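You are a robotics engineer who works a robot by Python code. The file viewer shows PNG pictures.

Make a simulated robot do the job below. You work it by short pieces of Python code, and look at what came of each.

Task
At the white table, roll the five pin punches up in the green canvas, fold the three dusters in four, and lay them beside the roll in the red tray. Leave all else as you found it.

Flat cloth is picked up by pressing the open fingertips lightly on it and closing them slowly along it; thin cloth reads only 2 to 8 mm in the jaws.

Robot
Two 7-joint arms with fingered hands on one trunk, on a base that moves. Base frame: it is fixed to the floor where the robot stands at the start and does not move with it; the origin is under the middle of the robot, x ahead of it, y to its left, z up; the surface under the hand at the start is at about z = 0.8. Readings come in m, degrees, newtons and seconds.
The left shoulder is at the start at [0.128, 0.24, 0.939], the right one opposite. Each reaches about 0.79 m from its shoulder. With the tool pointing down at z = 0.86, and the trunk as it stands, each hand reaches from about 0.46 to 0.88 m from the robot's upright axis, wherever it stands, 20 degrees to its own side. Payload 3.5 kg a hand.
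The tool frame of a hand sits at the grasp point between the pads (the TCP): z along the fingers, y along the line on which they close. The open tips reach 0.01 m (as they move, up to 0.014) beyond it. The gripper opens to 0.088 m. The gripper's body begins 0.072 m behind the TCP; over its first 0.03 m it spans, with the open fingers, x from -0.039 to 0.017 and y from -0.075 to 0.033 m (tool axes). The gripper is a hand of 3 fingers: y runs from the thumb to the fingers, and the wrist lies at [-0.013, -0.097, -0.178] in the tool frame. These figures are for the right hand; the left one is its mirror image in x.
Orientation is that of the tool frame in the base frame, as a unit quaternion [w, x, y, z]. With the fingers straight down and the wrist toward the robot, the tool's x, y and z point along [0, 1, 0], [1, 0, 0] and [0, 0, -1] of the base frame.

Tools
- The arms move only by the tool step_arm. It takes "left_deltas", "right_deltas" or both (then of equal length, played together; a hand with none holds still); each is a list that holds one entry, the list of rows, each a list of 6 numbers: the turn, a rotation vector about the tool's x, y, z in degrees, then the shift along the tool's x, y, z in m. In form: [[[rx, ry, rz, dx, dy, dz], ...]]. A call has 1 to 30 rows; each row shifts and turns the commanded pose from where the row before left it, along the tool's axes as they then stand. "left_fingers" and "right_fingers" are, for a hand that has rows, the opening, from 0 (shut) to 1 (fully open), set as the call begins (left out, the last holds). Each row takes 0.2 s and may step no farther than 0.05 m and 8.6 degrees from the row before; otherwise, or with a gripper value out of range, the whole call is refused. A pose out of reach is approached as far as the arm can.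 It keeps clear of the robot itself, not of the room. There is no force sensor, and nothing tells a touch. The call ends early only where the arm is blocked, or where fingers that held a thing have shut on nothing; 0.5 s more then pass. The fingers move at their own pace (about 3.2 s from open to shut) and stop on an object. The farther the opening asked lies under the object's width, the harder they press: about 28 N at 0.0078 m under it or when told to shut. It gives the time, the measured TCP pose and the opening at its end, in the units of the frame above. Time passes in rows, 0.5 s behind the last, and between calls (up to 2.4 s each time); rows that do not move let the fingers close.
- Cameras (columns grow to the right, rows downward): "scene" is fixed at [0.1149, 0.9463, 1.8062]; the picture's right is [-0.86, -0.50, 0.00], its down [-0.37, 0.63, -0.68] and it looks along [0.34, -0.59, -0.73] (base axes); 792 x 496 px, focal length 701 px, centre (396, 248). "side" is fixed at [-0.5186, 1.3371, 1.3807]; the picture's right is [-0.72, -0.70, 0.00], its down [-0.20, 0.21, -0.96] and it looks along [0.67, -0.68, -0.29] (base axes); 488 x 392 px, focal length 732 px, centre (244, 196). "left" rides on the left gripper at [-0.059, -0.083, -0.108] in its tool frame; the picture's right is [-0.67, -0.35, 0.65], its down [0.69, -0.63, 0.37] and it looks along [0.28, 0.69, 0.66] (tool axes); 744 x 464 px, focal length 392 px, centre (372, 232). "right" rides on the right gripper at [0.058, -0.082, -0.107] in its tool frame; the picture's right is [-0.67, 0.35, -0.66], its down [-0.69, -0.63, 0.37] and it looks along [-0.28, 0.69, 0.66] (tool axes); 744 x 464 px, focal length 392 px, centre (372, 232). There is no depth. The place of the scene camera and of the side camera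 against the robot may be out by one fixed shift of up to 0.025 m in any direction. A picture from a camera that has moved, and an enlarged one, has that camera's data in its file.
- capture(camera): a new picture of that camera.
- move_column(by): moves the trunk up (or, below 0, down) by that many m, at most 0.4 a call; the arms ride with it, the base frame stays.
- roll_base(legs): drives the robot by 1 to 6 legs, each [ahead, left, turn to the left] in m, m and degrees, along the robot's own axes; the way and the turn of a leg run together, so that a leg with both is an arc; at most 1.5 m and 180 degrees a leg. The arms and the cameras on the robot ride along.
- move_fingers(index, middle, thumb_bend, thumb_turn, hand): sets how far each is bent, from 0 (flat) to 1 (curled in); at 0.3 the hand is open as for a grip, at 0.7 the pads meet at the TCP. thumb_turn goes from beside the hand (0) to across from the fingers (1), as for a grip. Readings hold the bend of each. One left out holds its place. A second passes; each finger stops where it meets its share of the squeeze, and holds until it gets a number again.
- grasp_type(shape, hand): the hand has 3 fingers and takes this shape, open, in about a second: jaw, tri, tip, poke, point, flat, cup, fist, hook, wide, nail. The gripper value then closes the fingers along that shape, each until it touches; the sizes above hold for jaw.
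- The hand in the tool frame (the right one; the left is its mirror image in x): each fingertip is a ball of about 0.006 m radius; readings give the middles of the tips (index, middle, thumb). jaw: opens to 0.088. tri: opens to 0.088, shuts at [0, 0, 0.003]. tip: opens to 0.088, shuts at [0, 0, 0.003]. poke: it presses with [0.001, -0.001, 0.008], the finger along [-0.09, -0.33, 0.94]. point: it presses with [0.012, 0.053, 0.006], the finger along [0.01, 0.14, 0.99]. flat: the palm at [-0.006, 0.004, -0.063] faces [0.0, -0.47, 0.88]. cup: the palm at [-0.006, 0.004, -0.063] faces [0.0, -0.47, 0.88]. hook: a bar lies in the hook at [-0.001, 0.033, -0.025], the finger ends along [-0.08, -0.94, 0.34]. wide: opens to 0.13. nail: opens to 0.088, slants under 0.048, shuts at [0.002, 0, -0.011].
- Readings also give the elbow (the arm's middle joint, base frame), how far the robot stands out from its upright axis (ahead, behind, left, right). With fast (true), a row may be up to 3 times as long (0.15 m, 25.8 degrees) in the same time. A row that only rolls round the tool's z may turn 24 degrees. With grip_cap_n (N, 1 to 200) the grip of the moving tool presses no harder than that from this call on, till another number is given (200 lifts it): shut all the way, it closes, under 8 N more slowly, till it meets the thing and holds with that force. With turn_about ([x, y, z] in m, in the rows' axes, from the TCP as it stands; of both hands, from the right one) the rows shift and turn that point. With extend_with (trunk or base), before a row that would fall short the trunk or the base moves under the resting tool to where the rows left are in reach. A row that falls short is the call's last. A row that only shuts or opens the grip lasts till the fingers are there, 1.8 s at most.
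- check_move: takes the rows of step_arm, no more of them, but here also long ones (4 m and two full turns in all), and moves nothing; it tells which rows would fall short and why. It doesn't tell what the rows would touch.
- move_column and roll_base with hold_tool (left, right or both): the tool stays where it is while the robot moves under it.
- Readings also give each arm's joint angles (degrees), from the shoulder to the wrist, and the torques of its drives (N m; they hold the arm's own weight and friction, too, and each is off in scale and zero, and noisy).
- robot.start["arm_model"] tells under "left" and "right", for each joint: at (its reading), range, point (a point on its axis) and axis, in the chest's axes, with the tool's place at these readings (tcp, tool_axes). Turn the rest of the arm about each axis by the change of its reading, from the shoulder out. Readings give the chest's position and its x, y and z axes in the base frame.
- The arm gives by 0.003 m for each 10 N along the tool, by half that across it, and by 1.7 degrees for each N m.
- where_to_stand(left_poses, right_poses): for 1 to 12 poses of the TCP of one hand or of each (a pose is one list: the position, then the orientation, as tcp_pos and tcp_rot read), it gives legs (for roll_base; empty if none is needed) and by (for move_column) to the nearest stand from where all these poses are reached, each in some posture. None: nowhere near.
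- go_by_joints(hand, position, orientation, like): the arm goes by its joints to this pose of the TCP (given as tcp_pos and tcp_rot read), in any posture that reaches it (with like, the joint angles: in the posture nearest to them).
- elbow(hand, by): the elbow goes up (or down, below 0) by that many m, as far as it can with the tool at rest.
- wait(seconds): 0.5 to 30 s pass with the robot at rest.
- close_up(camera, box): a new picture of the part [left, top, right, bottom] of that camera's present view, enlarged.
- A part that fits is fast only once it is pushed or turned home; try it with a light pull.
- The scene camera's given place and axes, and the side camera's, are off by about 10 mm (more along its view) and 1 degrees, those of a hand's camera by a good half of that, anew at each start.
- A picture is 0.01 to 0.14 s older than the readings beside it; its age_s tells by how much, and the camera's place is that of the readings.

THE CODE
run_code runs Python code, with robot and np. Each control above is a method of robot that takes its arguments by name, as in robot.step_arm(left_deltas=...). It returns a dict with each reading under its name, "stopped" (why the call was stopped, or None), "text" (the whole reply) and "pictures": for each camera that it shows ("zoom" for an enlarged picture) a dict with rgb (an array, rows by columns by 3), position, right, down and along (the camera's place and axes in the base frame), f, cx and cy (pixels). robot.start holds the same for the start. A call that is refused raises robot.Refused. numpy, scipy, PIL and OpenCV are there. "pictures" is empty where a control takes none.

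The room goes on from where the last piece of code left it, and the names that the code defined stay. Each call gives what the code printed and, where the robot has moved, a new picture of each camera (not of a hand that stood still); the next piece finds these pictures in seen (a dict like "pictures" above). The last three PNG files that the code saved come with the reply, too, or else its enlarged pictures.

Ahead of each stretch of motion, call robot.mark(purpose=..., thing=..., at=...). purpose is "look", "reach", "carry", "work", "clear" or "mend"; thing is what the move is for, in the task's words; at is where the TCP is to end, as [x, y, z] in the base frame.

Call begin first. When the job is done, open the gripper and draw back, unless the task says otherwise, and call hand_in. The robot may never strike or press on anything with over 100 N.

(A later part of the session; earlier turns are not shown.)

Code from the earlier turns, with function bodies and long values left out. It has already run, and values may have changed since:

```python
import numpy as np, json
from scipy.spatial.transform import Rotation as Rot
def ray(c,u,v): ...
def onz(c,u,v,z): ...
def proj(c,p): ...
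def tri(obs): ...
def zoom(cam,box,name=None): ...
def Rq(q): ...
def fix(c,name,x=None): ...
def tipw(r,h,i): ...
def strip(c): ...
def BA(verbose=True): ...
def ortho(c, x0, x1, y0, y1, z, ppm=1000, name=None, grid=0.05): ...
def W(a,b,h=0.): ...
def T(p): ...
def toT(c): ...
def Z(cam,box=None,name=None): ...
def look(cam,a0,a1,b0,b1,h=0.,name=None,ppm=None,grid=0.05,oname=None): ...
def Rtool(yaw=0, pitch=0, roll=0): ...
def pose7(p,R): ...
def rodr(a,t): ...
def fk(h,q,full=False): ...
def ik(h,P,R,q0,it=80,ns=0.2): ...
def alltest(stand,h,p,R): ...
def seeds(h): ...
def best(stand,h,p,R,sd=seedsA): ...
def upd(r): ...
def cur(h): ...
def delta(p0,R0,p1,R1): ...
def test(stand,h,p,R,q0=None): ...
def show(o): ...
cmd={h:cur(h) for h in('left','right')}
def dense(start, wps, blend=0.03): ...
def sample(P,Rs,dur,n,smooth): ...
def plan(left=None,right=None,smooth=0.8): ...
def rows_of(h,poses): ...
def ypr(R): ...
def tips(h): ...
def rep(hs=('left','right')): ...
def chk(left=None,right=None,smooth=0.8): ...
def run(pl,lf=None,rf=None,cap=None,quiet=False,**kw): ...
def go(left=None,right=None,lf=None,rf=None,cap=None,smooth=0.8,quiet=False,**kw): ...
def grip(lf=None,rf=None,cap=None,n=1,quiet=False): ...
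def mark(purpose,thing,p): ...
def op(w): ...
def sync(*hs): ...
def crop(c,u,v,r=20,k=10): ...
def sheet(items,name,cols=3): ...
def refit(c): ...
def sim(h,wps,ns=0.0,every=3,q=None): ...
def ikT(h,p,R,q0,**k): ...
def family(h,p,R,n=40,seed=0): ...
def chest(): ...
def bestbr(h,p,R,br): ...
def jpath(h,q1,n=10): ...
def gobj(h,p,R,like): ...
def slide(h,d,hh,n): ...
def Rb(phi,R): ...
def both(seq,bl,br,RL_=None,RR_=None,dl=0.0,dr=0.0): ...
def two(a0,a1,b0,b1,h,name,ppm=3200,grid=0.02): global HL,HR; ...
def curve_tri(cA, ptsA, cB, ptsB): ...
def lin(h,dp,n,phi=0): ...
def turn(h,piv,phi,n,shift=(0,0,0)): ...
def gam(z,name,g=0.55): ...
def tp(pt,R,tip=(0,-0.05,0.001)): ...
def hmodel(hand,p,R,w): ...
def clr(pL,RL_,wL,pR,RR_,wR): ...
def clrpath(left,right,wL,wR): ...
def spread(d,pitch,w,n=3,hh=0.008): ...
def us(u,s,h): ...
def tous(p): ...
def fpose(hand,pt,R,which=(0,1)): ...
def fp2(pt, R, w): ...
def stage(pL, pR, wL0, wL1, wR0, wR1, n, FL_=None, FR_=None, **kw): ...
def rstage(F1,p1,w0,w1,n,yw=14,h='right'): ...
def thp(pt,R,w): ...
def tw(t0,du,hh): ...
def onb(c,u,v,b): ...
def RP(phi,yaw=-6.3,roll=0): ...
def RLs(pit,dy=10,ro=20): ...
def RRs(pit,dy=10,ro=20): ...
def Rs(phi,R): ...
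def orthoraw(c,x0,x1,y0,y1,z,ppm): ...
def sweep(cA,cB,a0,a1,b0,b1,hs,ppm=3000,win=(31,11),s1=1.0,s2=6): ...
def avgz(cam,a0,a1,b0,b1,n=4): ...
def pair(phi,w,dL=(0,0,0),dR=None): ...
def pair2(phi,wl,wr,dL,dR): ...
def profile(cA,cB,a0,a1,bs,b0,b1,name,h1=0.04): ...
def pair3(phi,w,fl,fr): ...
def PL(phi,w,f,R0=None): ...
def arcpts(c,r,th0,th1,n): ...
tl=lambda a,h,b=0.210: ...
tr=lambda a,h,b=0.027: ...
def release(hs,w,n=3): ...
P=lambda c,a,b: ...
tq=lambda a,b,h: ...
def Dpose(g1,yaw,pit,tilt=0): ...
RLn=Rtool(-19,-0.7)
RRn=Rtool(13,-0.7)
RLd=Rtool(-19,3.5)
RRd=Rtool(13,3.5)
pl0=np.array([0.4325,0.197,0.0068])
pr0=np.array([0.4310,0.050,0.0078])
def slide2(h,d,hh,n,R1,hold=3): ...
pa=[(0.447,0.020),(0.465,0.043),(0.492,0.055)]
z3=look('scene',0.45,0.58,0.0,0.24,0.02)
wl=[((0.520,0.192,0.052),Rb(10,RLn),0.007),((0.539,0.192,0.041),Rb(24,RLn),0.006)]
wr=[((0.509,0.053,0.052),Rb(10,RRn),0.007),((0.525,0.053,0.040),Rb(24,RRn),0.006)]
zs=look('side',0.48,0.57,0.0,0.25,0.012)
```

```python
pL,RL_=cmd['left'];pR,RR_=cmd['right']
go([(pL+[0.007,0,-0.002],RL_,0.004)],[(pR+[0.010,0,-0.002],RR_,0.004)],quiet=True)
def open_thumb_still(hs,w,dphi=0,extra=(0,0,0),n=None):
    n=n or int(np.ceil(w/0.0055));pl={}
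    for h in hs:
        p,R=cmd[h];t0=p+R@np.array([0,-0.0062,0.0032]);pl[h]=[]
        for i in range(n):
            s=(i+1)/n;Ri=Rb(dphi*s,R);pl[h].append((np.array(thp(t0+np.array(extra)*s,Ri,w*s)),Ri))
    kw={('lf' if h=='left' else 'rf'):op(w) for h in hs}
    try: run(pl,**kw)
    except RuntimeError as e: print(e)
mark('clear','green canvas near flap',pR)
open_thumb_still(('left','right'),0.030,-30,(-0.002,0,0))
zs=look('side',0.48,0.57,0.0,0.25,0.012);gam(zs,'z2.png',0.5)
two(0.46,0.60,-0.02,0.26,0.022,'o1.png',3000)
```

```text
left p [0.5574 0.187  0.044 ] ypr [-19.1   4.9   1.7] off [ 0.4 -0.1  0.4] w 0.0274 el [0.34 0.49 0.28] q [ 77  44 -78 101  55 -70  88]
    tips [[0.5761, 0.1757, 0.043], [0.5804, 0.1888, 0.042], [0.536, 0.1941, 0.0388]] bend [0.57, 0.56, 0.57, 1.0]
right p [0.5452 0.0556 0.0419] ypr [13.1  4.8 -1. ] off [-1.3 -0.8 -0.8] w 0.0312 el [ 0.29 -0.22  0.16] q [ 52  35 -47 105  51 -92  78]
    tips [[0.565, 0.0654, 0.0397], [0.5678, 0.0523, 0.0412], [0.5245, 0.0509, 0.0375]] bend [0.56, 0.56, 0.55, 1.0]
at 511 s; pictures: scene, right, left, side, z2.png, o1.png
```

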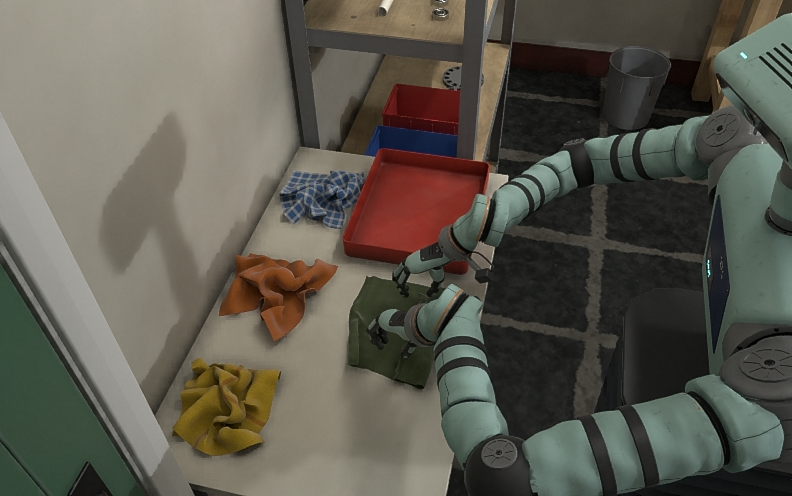

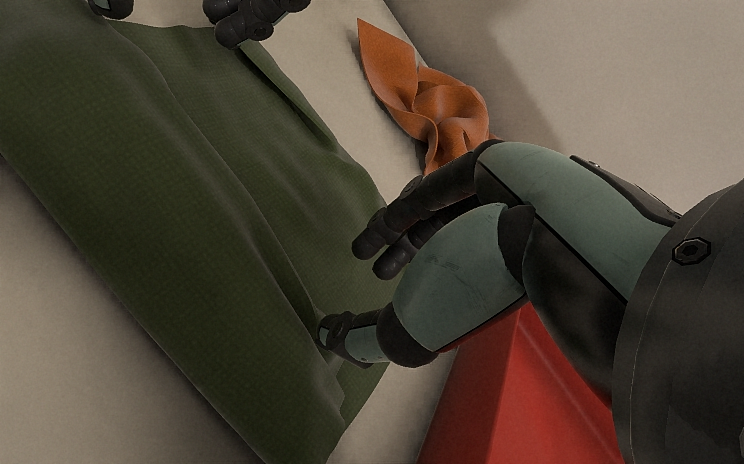

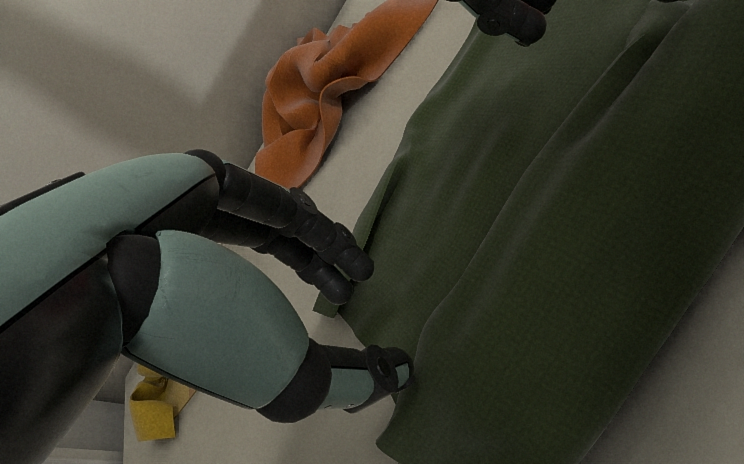

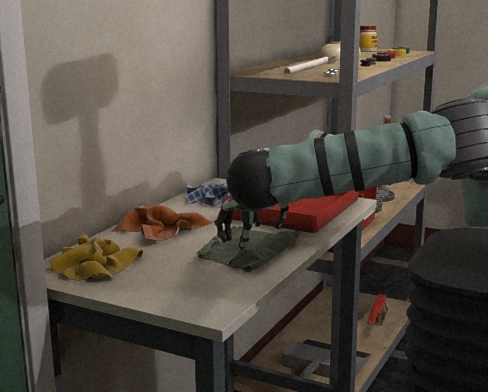

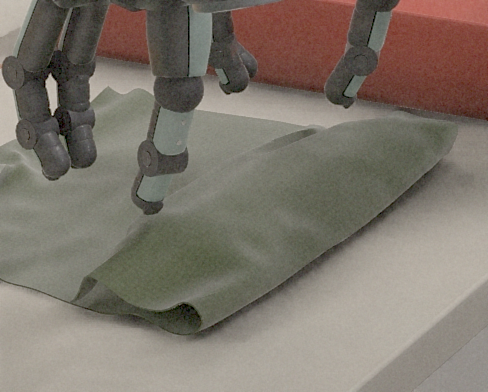

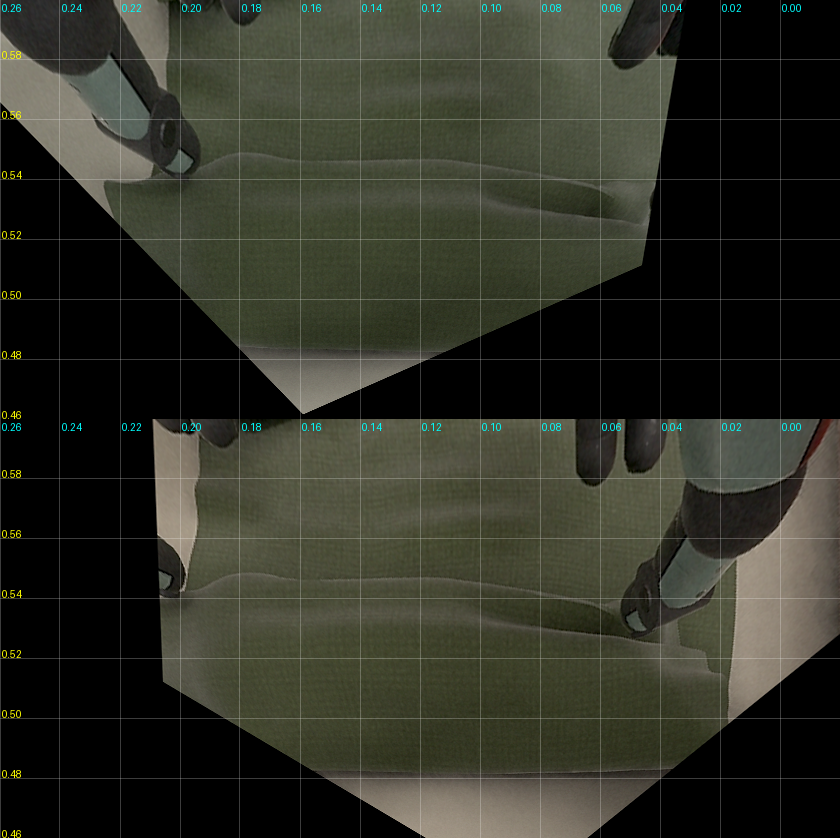

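```python
RLh=Rtool(-14,22)
wl=[((0.58,0.188,0.052),Rtool(-17,10),0.012),(thp((0.600,0.186,0.03),RLh,0.04),RLh,0.012)]
wr=[((0.58,0.054,0.052),RRn,0.012),((0.645,0.050,0.035),Rtool(15,-0.7),0.012)]
print(clrpath(wl,wr,0.04,0.03))
mark('reach','green canvas far flap',(0.645,0.05,0.008))
go(wl,wr,lf=op(0.04),cap=12)
two(0.50,0.70,-0.02,0.26,0.002,'o1.png',2600)
zs=look('side',0.52,0.67,0.1,0.23,0.005);gam(zs,'z2.png',0.5)
```

```text
(np.float64(0.021), 12, 12)
left p [0.6229 0.1801 0.043 ] ypr [-14.2  22.   -0.1] off [ 0.5 -0.3  0.2] w 0.0365 el [0.34 0.48 0.24] q [ 70  39 -74  92  28 -62  96]
    tips [[0.646, 0.1685, 0.05], [0.6488, 0.1828, 0.0487], [0.6009, 0.1862, 0.0297]] bend [0.52, 0.52, 0.54, 1.0]
right p [0.6443 0.0493 0.0337] ypr [15.  -0.6  0.3] off [-0.7 -0.7 -1.3] w 0.0312 el [ 0.33 -0.17  0.2 ] q [ 64  28 -45  73  59 -77  55]
    tips [[0.6635, 0.0597, 0.0296], [0.6669, 0.0468, 0.0308], [0.6235, 0.0438, 0.0313]] bend [0.56, 0.56, 0.55, 1.0]
at 514 s; pictures: scene, right, left, side, o1.png, z2.png
```

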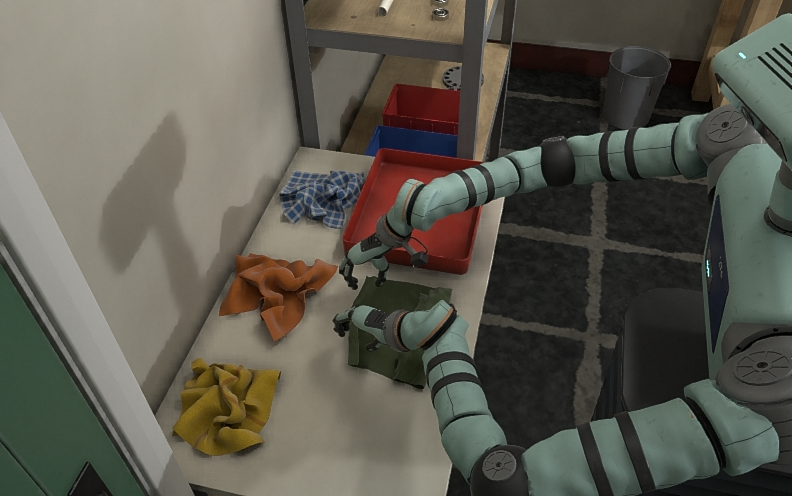

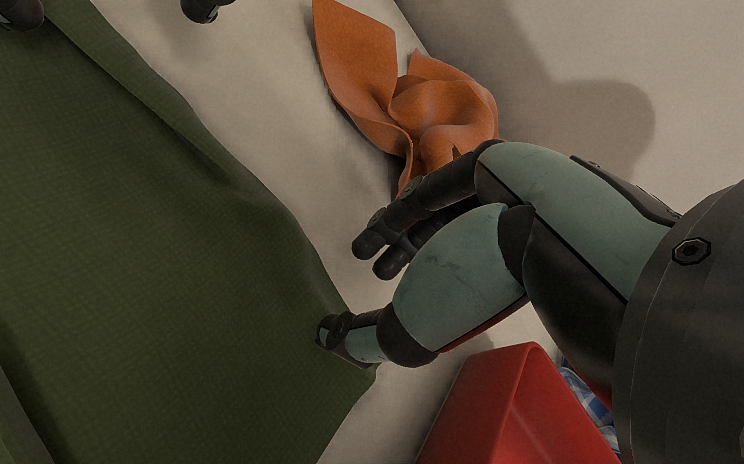

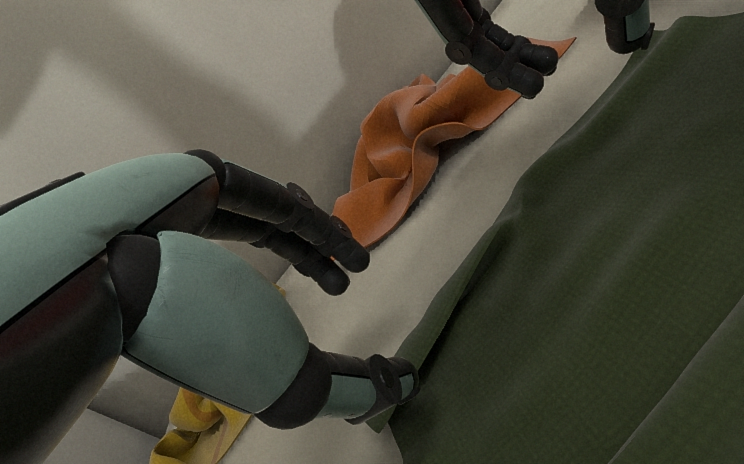

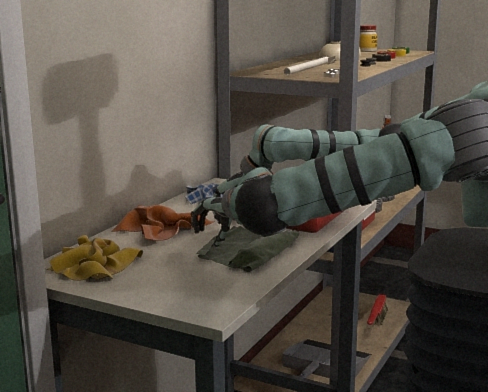

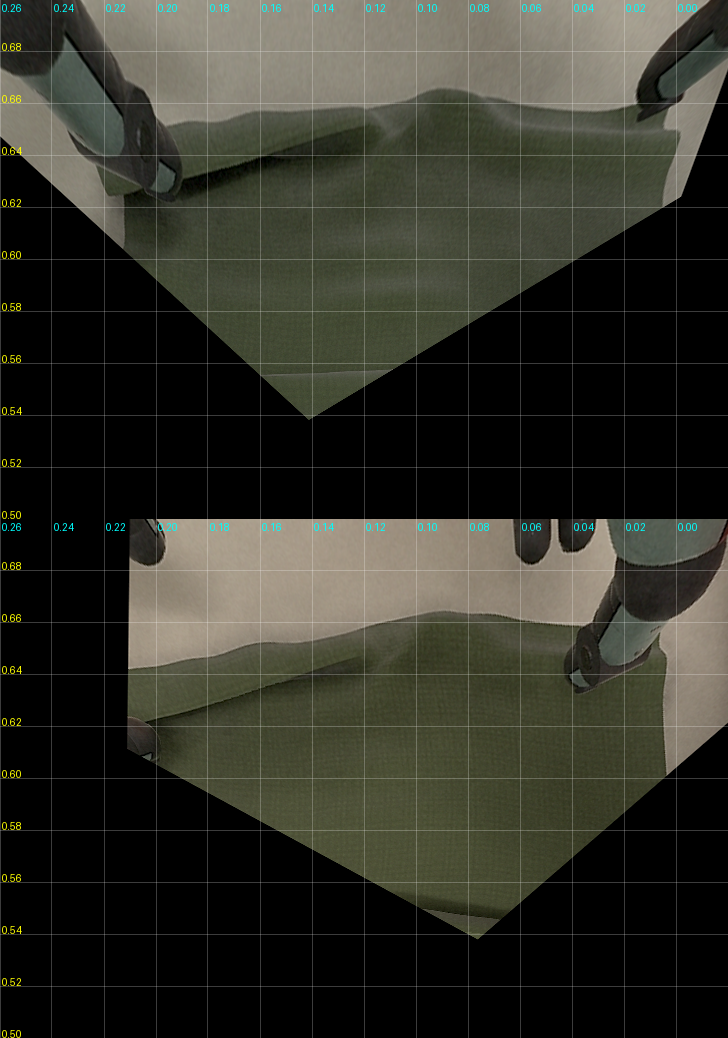

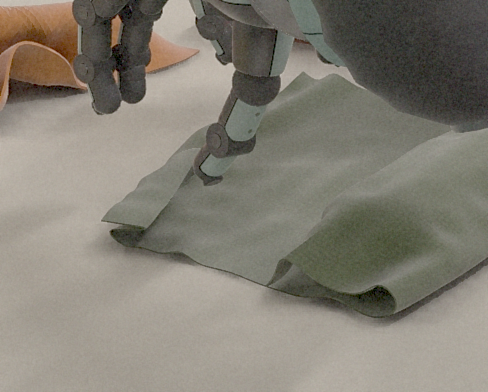

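```python
RLq=Rtool(-17,-11);RLp=Rtool(-17,-0.7);RRp=Rtool(15,-0.7)
f=lambda a,h,R=RLq:(fp2((a,0.184,h),R,0.032),R)
wl=[(*f(0.634,0.028,Rtool(-16,-3)),0.008),(*f(0.632,0.016),0.005),(*f(0.632,0.0066),0.004),(*f(0.664,0.0060),0.006),(*f(0.678,0.012,Rtool(-17,-3)),0.006)]
print(clrpath(wl,None,0.035,0.03))
mark('work','green canvas far flap',wl[-1][0])
go(left=wl,lf=op(0.032),smooth=0.5)
two(0.56,0.70,-0.02,0.26,0.002,'o1.png',3000)
```

```text
(np.float64(0.024), 12, 12)
left p [0.6584 0.1895 0.0168] ypr [-17.2  -3.1   0.3] off [ 0.8 -0.7  0.5] w 0.0323 el [0.37 0.41 0.28] q [ 83  29 -80  60  76 -56  57]
    tips [[0.6779, 0.1787, 0.012], [0.682, 0.1921, 0.0124], [0.6369, 0.1954, 0.0159]] bend [0.55, 0.56, 0.56, 1.0]
at 517 s; pictures: scene, left, side, o1.png
```

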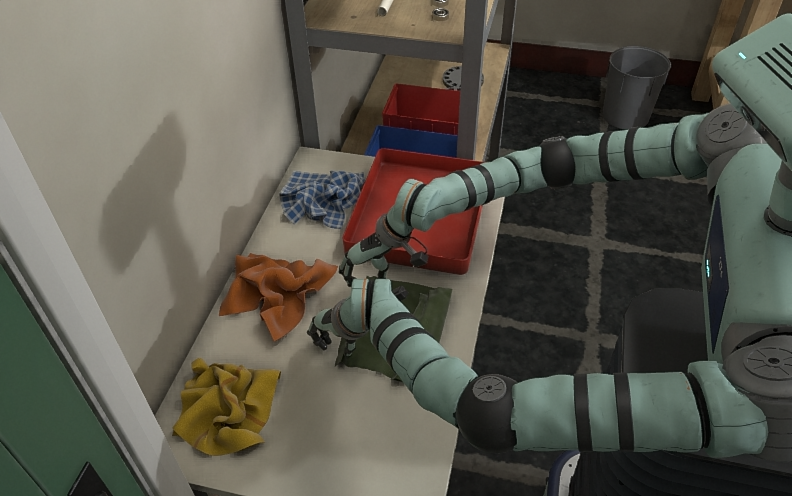

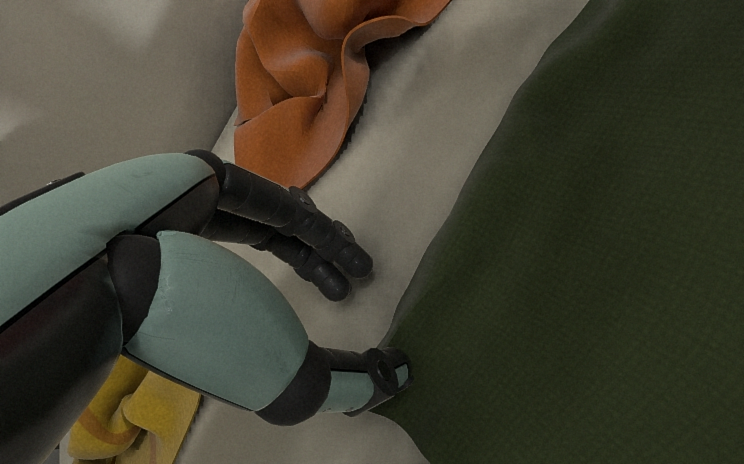

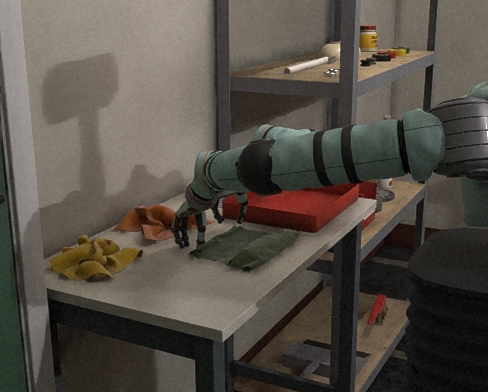

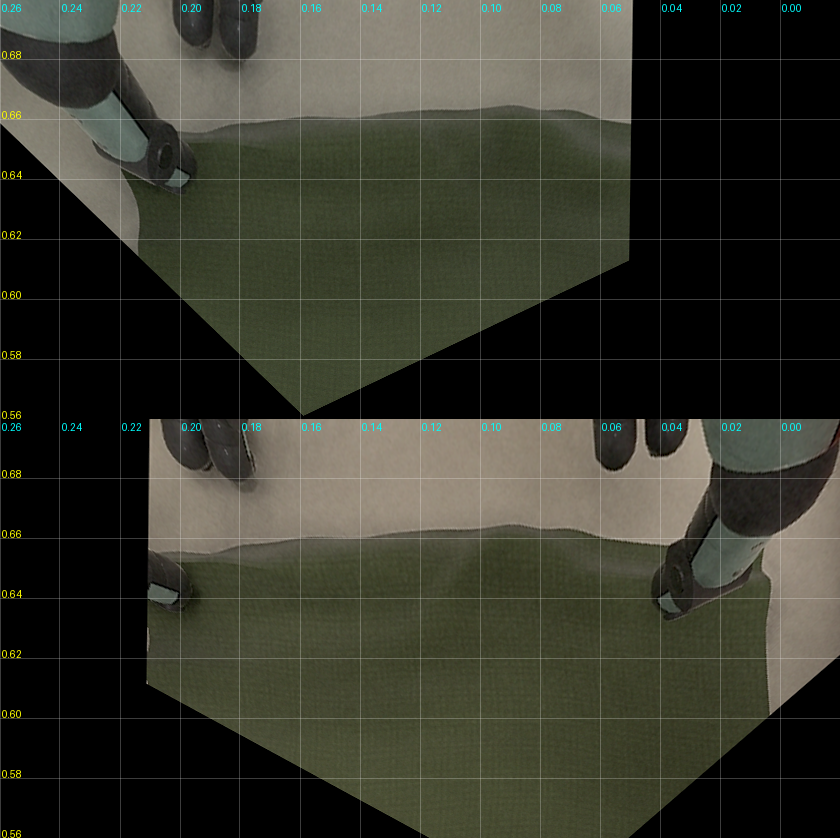

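```python
mark('reach','green canvas far flap',(0.650,0.050,0.008))
go([((0.6505,0.186,0.016),RLp,0.005),((0.6505,0.186,0.0072),RLp,0.005)],[((0.651,0.050,0.018),RRp,0.006),((0.651,0.050,0.0086),RRp,0.005)],quiet=True)
try: run({'left':slide2('left',-0.0145,0.0078,6,RLp),'right':slide2('right',-0.0145,0.0090,6,RRp)},lf=0,rf=0,cap=7)
except RuntimeError as e: print(e)
zs=look('side',0.58,0.68,0.03,0.23,0.005);gam(zs,'z2.png',0.45)
```

```text
left p [0.6375 0.1893 0.0104] ypr [-17.1  -0.5   0.2] off [ 0.9 -1.   2.6] w 0.0 el [0.36 0.43 0.27] q [ 81  33 -80  70  68 -56  66]
    tips [[0.6385, 0.1824, 0.0062], [0.6411, 0.1972, 0.0066], [0.6309, 0.1918, 0.0068]] bend [0.68, 0.71, 0.7, 1.0]
right p [0.6365 0.046  0.0102] ypr [15.1 -0.4  0.3] off [-0.5 -0.2  1.2] w 0.0 el [ 0.33 -0.18  0.19] q [ 61  28 -46  73  56 -74  55]
    tips [[0.6373, 0.0509, 0.0074], [0.6393, 0.0372, 0.006], [0.6285, 0.0442, 0.0063]] bend [0.7, 0.71, 0.7, 1.0]
at 522 s; pictures: scene, right, left, side, z2.png
```

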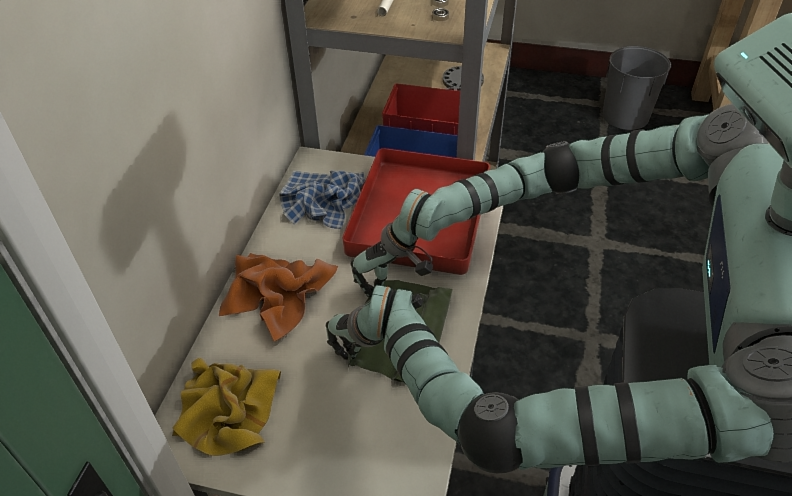

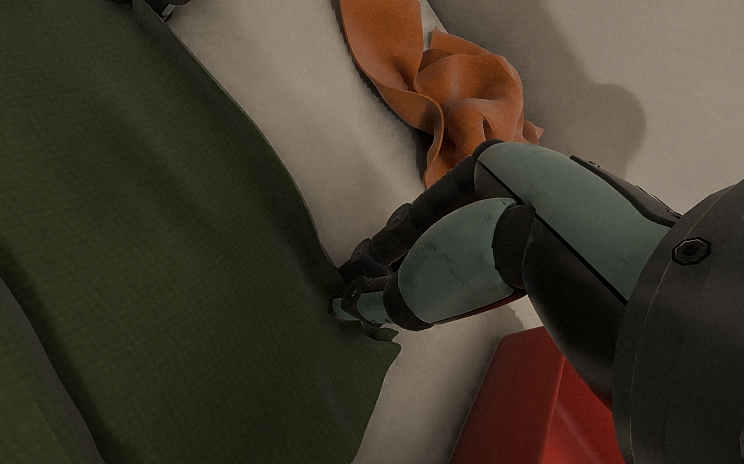

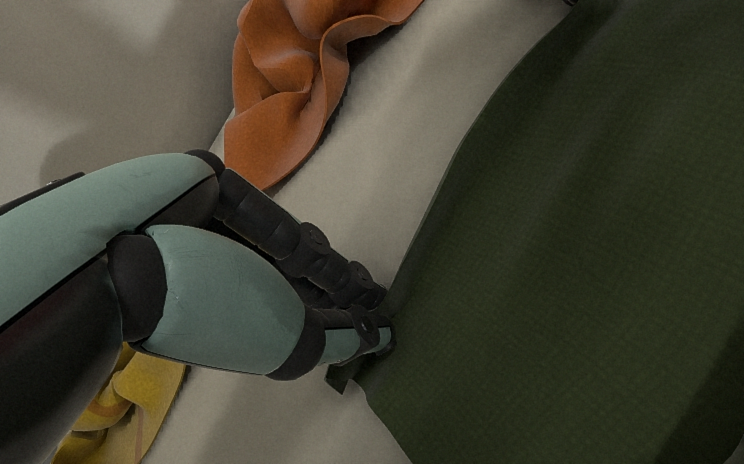

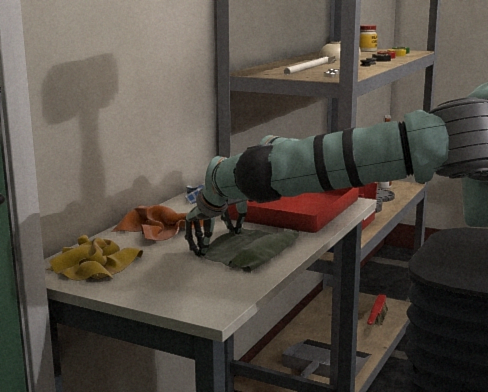

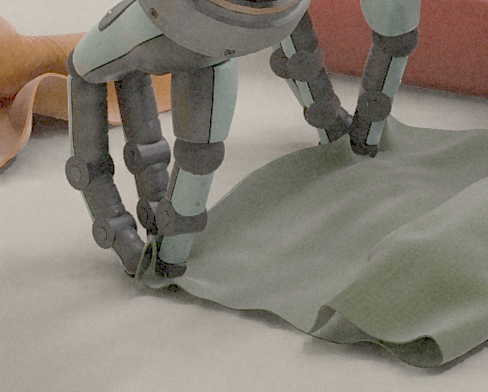

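```python
ap=[(0.635,0.022)]+arcpts((0.546,0.008),0.082,30,112,5)+[(0.493,0.058)]
wl=[];wr=[]
for i,(a,h) in enumerate(ap):
    s=i/(len(ap)-1);ph=-18*max(0,(s-0.4)/0.6)
    wl.append(((a+0.003+0.003*s,0.190+0.003*s,h-0.002*s),Rb(ph,RLp),0.012 if i else 0.006))
    wr.append(((a+0.001-0.007*s,0.046+0.005*s,h+0.002*s),Rb(ph,RRp),0.012 if i else 0.006))
wl.append(((0.490,0.193,0.036),Rb(-24,RLp),0.006));wr.append(((0.476,0.051,0.036),Rb(-24,RRp),0.006))
print(clrpath(wl,wr,0,0));r=chk(wl,wr)
if 'every row' in r['text']:
    mark('work','green canvas far flap',wr[-1][0])
    go(wl,wr)
zs=look('side',0.46,0.57,0.0,0.25,0.012);gam(zs,'z2.png',0.5)
z3=look('scene',0.45,0.58,0.0,0.24,0.02);gam(z3,'z3.png',0.6)
```

```text
(np.float64(0.032), 12, 12)
25 rows: every row is in reach
left fingertips at the last pose, as now bent (base frame): [[0.42, 0.317, 0.834], [0.419, 0.331, 0.834], [0.411, 0.323, 0.83]]
right fingertips at the last pose, as now bent (base frame): [[0.443, 0.186, 0.832], [0.448, 0.174, 0.832], [0.438, 0.177, 0.828]]
left p [0.4908 0.1925 0.0366] ypr [-18.4  22.2   7.6] off [ 0.8 -0.5  0.6] w 0.0 el [0.32 0.51 0.24] q [ 70  45 -86 120  28 -91 116]
    tips [[0.4922, 0.1863, 0.0343], [0.4956, 0.2004, 0.0346], [0.4847, 0.1945, 0.0307]] bend [0.69, 0.71, 0.7, 1.0]
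right p [0.4757 0.0501 0.0348] ypr [15.9 22.4 -6. ] off [-0.3 -0.9 -1.2] w 0.0 el [ 0.23 -0.26  0.13] q [ 39  40 -56 124  20 -90  88]
    tips [[0.4776, 0.055, 0.0326], [0.478, 0.0412, 0.0314], [0.4699, 0.0483, 0.028]] bend [0.7, 0.72, 0.7, 1.0]
at 527 s; pictures: scene, right, left, side, z2.png, z3.png
```

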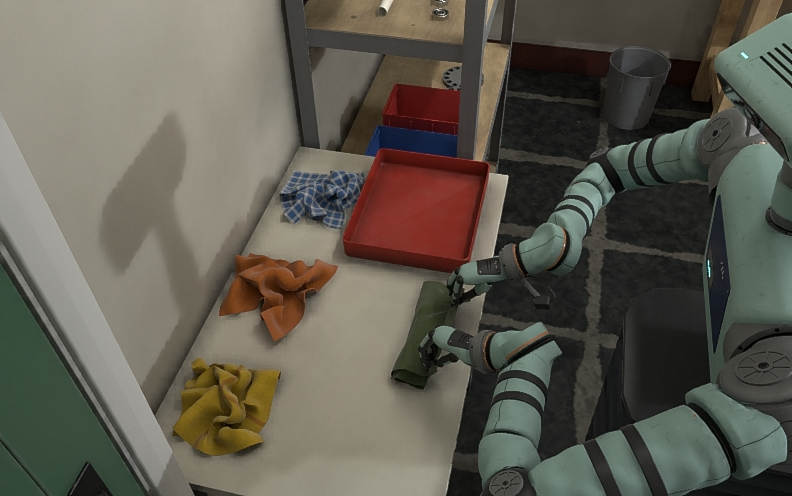

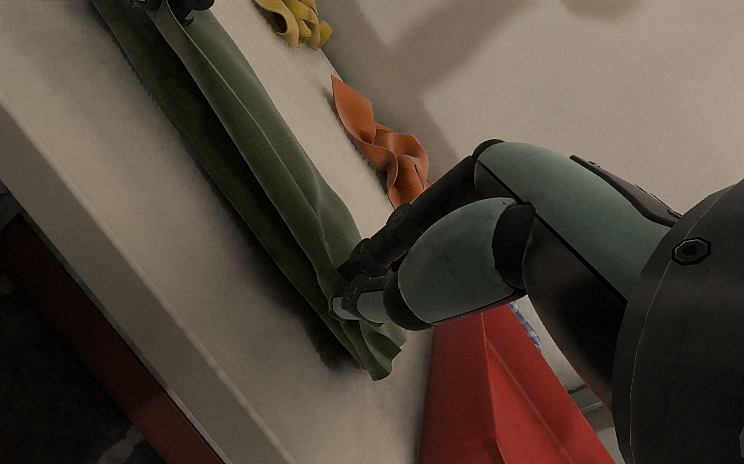

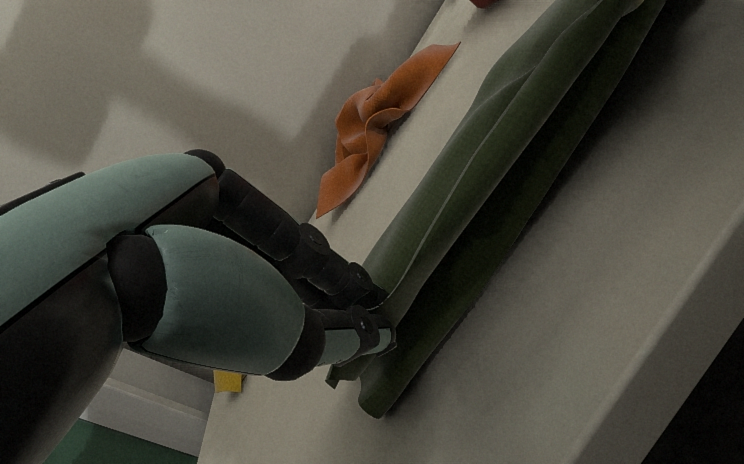

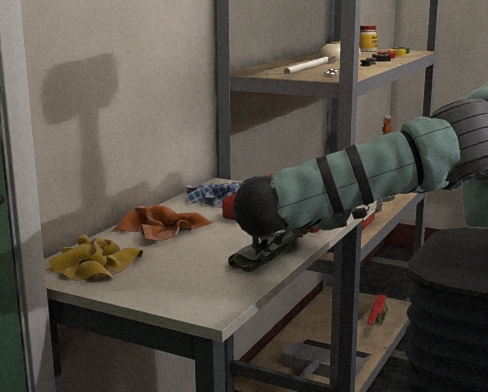

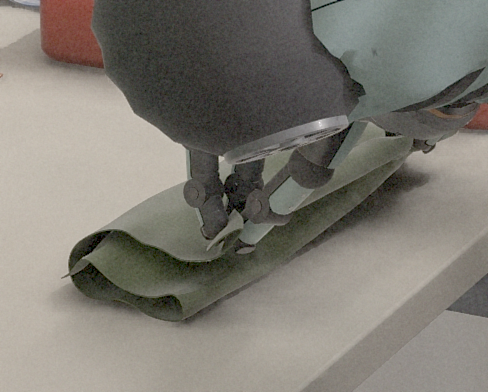

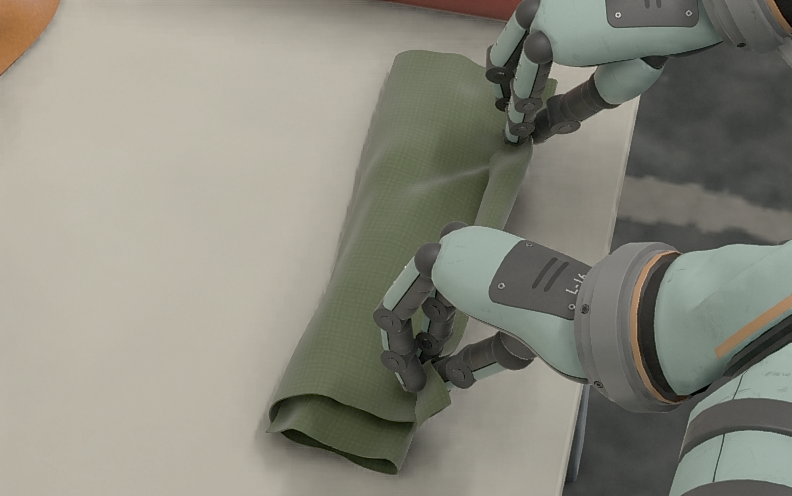

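```python
ortho(z3,0.45,0.58,-0.01,0.25,0.012,3500,'o1.png',0.02)
```

```text
at 527 s; pictures: o1.png
```

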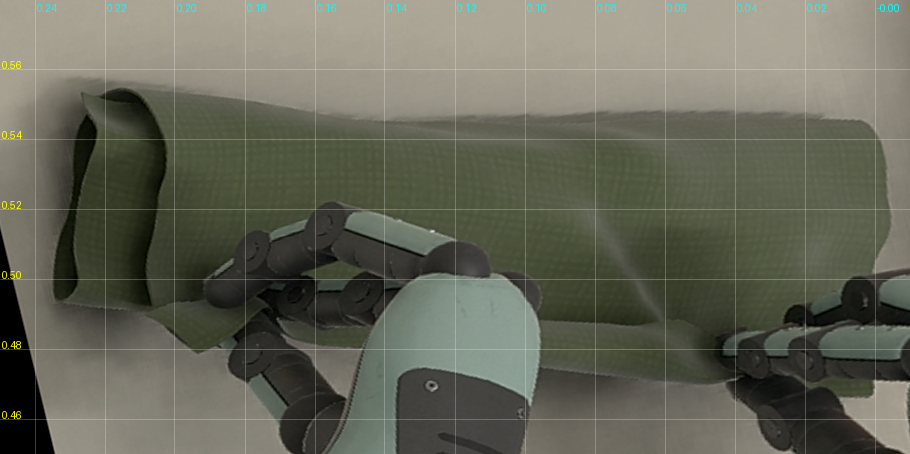

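```python
go([((0.486,0.194,0.026),Rb(-22,RLp),0.005)],[((0.466,0.052,0.025),Rb(-22,RRp),0.005)],quiet=True)
def open_fingers_still(hs,w,dphi=0,extra=(0,0,0),n=None):
    n=n or int(np.ceil(w/0.0055));pl={}
    for h in hs:
        p,R=cmd[h];t0=p+R@np.array([0,0.0025,0.0032]);pl[h]=[]
        for i in range(n):
            s=(i+1)/n;Ri=Rb(dphi*s,R);pl[h].append((np.array(fp2(t0+np.array(extra)*s,Ri,w*s-0.006*(1-s))),Ri))
    kw={('lf' if h=='left' else 'rf'):op(w) for h in hs}
    try: run(pl,**kw)
    except RuntimeError as e: print(e)
mark('clear','green canvas far flap',(0.45,0.05,0.03))
open_fingers_still(('left','right'),0.030,28,(0,0,0.002))
zs=look('side',0.44,0.56,0.0,0.25,0.012);gam(zs,'z2.png',0.5)
two(0.42,0.57,-0.02,0.26,0.006,'o1.png',3000)
```

```text
left p [0.4713 0.1984 0.0318] ypr [-17.1  -6.5  -1.8] off [ 1.  -0.9  0.4] w 0.03 el [0.34 0.51 0.3 ] q [ 80  48 -84 113  67 -76  99]
    tips [[0.4889, 0.1877, 0.0253], [0.4934, 0.2006, 0.026], [0.4501, 0.2053, 0.0323]] bend [0.56, 0.56, 0.56, 1.0]
right p [0.4493 0.0467 0.0292] ypr [14.9 -6.8  1.7] off [-0.8 -0.6 -1.2] w 0.0293 el [ 0.27 -0.25  0.15] q [  46   39  -47  119   66 -106   88]
    tips [[0.4677, 0.0571, 0.0231], [0.4713, 0.0438, 0.0232], [0.4279, 0.0413, 0.0301]] bend [0.56, 0.56, 0.56, 1.0]
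at 530 s; pictures: scene, right, left, side, z2.png, o1.png
```

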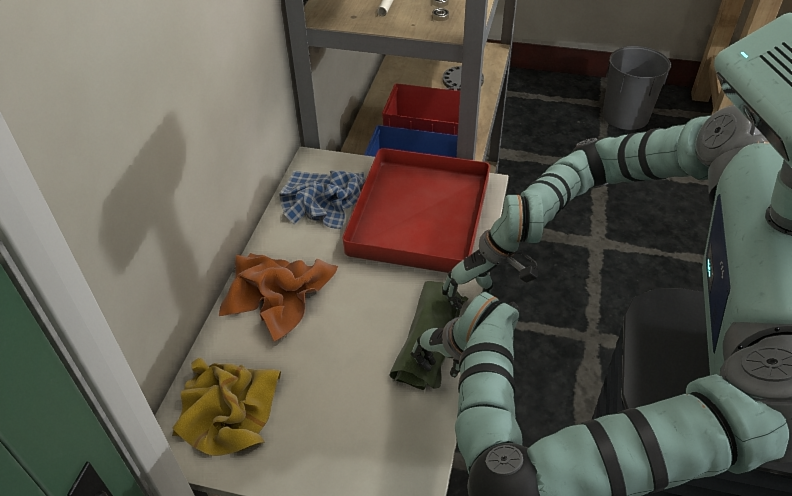

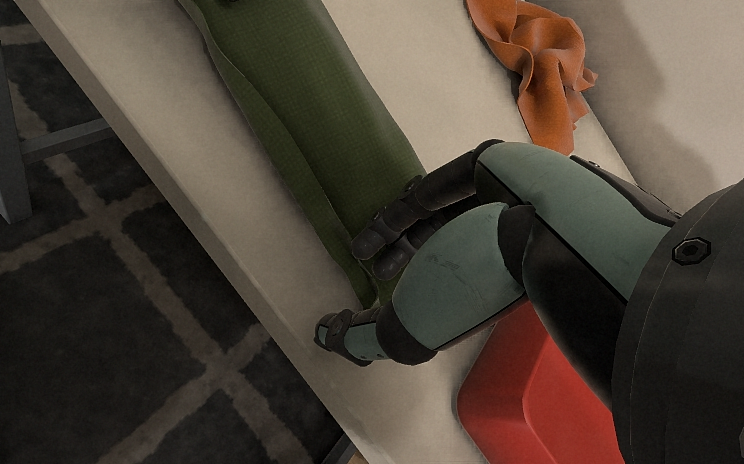

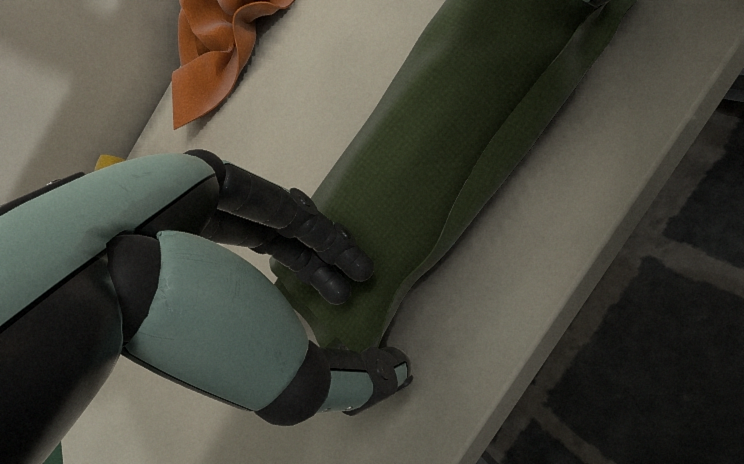

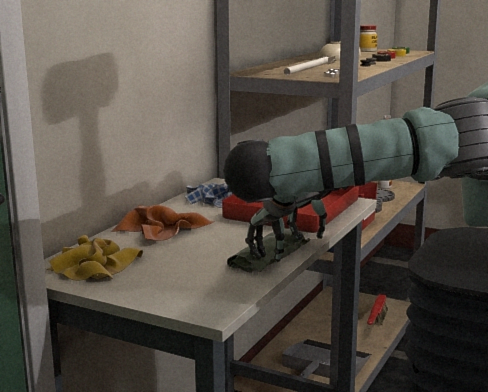

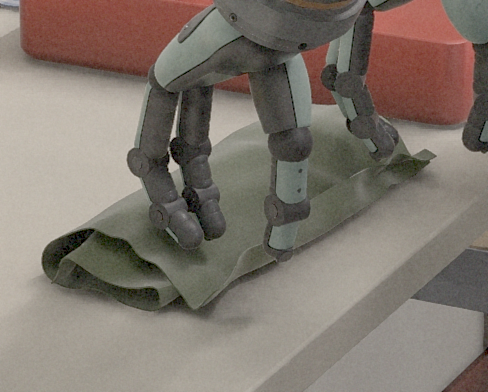

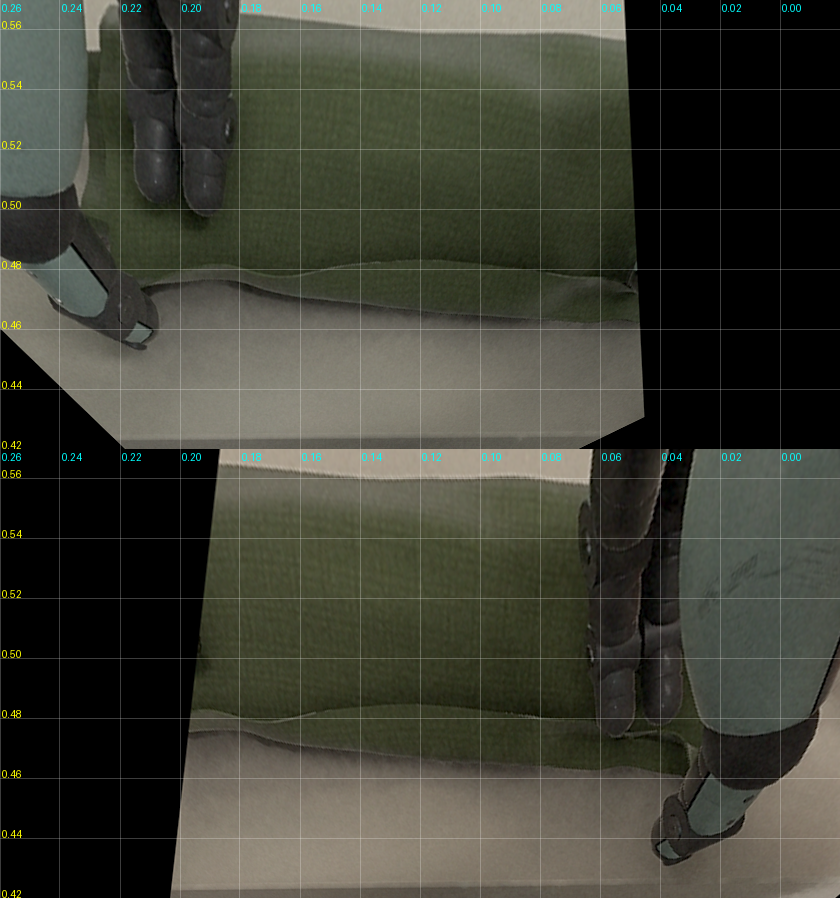

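```python
RL5=Rtool(-4.5-11,0,-21);RR5=Rtool(-4.5+11,0,21)
def fL(a,h,ph=5,b=0.166,w=0.03): R=Rb(ph,RL5);return (fp2((a,b,h),R,w),R)
def fR(a,h,ph=5,b=0.096,w=0.03): R=Rb(ph,RR5);return (fp2((a,b,h),R,w),R)
pL=cmd['left'][0];pR=cmd['right'][0]
wl=[(pL+[0.001,-0.003,0.012],Rtool(-17,-6,-6),0.008),(*fL(0.492,0.036),0.01),(*fL(0.489,0.020),0.005),(*fL(0.485,0.011),0.004),(*fL(0.476,0.0098),0.004),(*fL(0.447,0.0098),0.006)]
wr=[(pR+[0.008,0.006,0.014],Rtool(13,-6,6),0.008),(*fR(0.487,0.036),0.01),(*fR(0.484,0.020),0.005),(*fR(0.480,0.011),0.004),(*fR(0.471,0.0105),0.004),(*fR(0.440,0.0105),0.006)]
print(clrpath(wl,wr,0.03,0.03));r=chk(wl,wr)
mark('work','green canvas tail',wr[-1][0])
if 'every row' in r['text']: go(wl,wr,smooth=0.5)
zs=look('side',0.44,0.56,0.0,0.25,0.012);gam(zs,'z2.png',0.5)
two(0.42,0.57,-0.02,0.26,0.004,'o1.png',3000)
```

```text
(np.float64(0.037), 12, 12)
21 rows: every row is in reach
left fingertips at the last pose, as now bent (base frame): [[0.384, 0.279, 0.811], [0.383, 0.292, 0.806], [0.341, 0.284, 0.815]]
right fingertips at the last pose, as now bent (base frame): [[0.394, 0.219, 0.81], [0.399, 0.207, 0.805], [0.357, 0.197, 0.814]]
left p [0.4286 0.1724 0.015 ] ypr [-15.4  -4.9 -22.2] off [ 0.7 -0.2  0.5] w 0.0308 el [0.3  0.54 0.25] q [ 65  52 -77 119  53 -60 104]
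    tips [[0.4466, 0.161, 0.011], [0.4489, 0.1735, 0.0079], [0.407, 0.1779, 0.0149]] bend [0.56, 0.57, 0.56, 1.0]
right p [0.4191 0.092  0.0145] ypr [ 6.5 -4.9 21.9] off [-1.  -0.5 -0.7] w 0.03 el [ 0.21 -0.24  0.11] q [ 34  34 -43 122  53 -92  94]
    tips [[0.4392, 0.1006, 0.0111], [0.4403, 0.0876, 0.0064], [0.3971, 0.0903, 0.0149]] bend [0.56, 0.56, 0.56, 1.0]
at 535 s; pictures: scene, right, left, side, z2.png, o1.png
```

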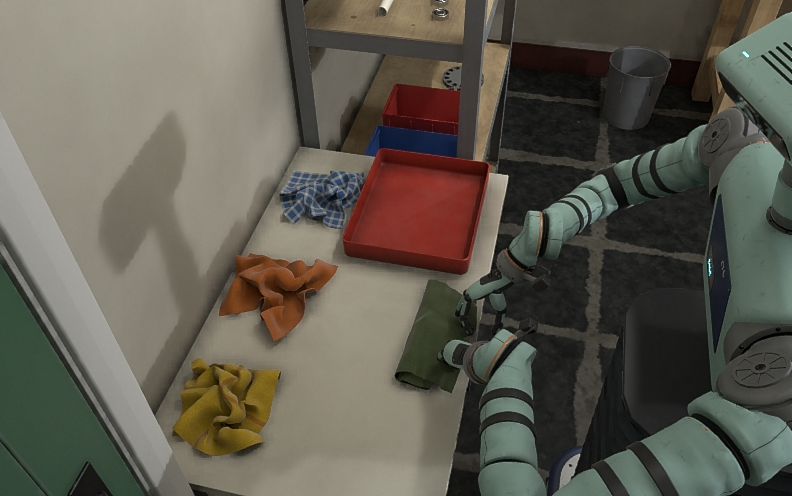

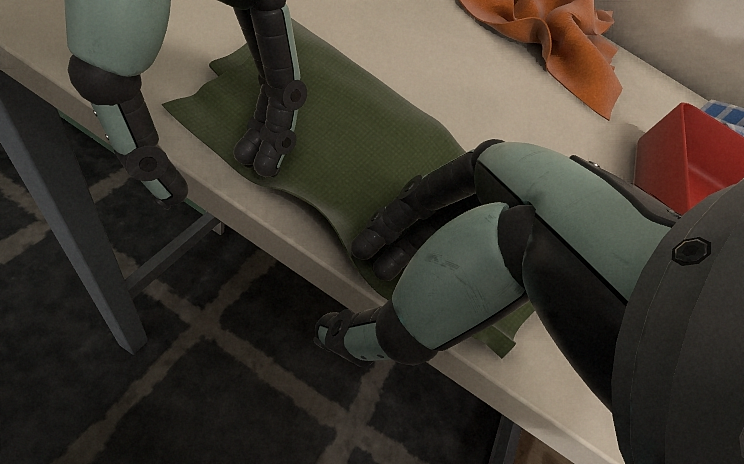

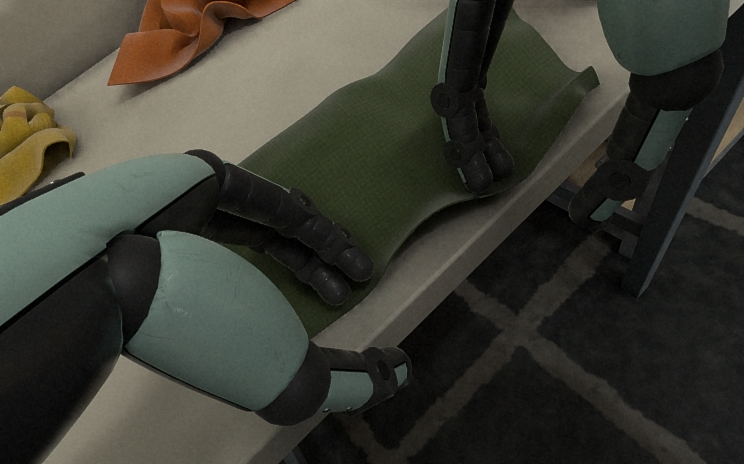

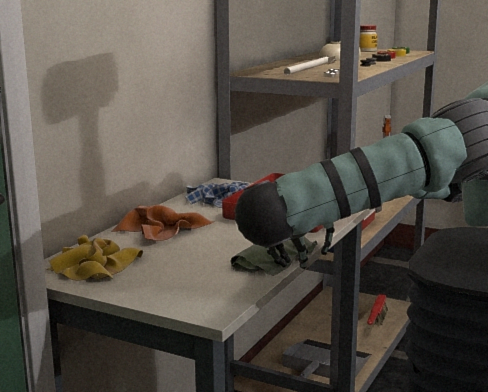

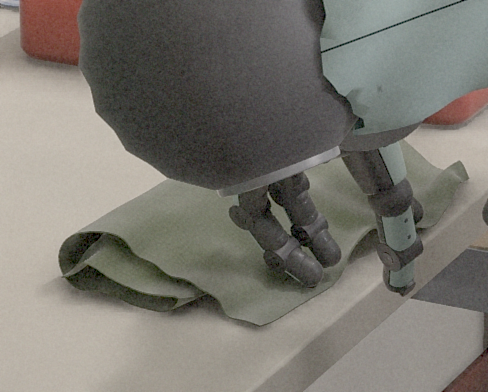

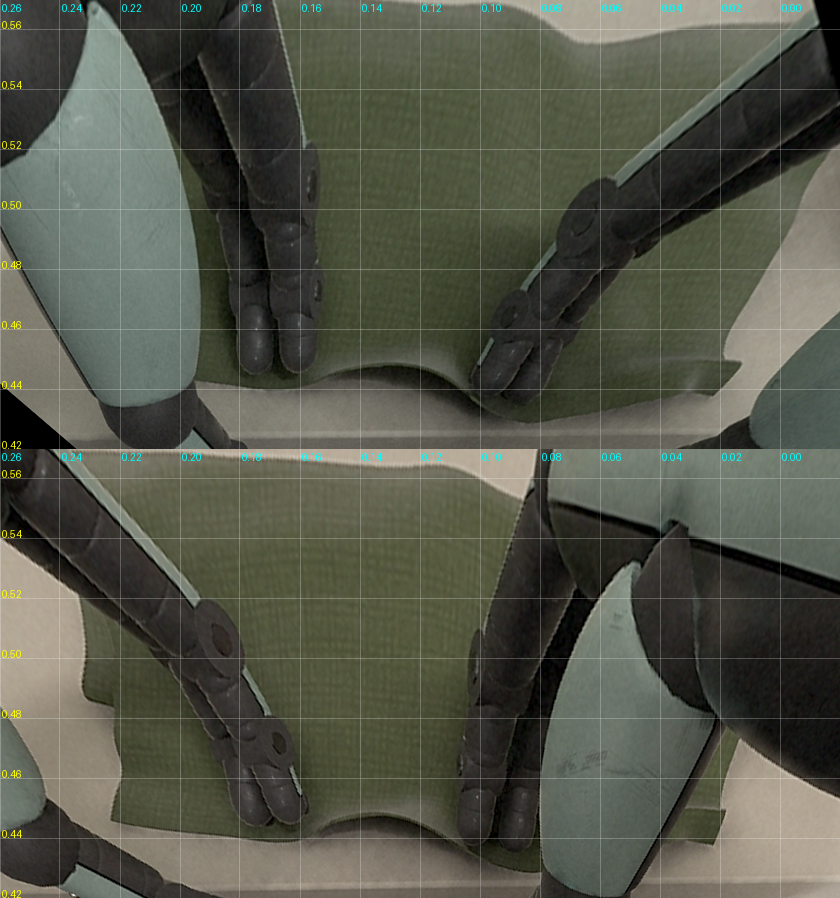

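```python
pL,RL_=cmd['left'];pR,RR_=cmd['right']
wl=[(pL+[0.002,0,0.016],RL_,0.008),((0.47,0.170,0.055),Rb(2,RL5),0.015),((0.513,0.168,0.058),RL5,0.012)]
wr=[(pR+[0.002,0,0.016],RR_,0.008),((0.462,0.100,0.055),Rb(2,RR5),0.015),((0.508,0.104,0.058),RR5,0.012)]
print(clrpath(wl,wr,0.065,0.065))
mark('reach','green canvas roll',(0.508,0.104,0.012))
go(wl,wr,lf=op(0.064),rf=op(0.064),cap=12)
zs=look('side',0.46,0.56,0.15,0.25,0.008);gam(zs,'z2.png',0.42)
z3=look('scene',0.43,0.57,0.0,0.24,0.01);ortho(z3,0.43,0.57,-0.01,0.25,0.010,3500,'o2.png',0.02)
two(0.42,0.57,-0.02,0.26,0.012,'o1.png',3000)
```

```text
(np.float64(0.02), 12, 12)
left p [0.5133 0.1682 0.0587] ypr [-15.6  -0.2 -20.9] off [0.3 0.2 0.7] w 0.0638 el [0.32 0.53 0.28] q [ 73  50 -74 107  62 -55  91]
    tips [[0.5484, 0.1518, 0.057], [0.5513, 0.1653, 0.0532], [0.4761, 0.1783, 0.0577]] bend [0.41, 0.41, 0.42, 0.99]
right p [0.507  0.1031 0.057 ] ypr [ 6.2 -0.2 21.2] off [-1.  -0.9 -1. ] w 0.065 el [ 0.27 -0.21  0.13] q [ 46  31 -39 110  56 -89  88]
    tips [[0.5439, 0.1133, 0.0542], [0.546, 0.0988, 0.0504], [0.4676, 0.0993, 0.0553]] bend [0.41, 0.4, 0.41, 0.99]
at 537 s; pictures: scene, right, left, side, z2.png, o2.png, o1.png
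```

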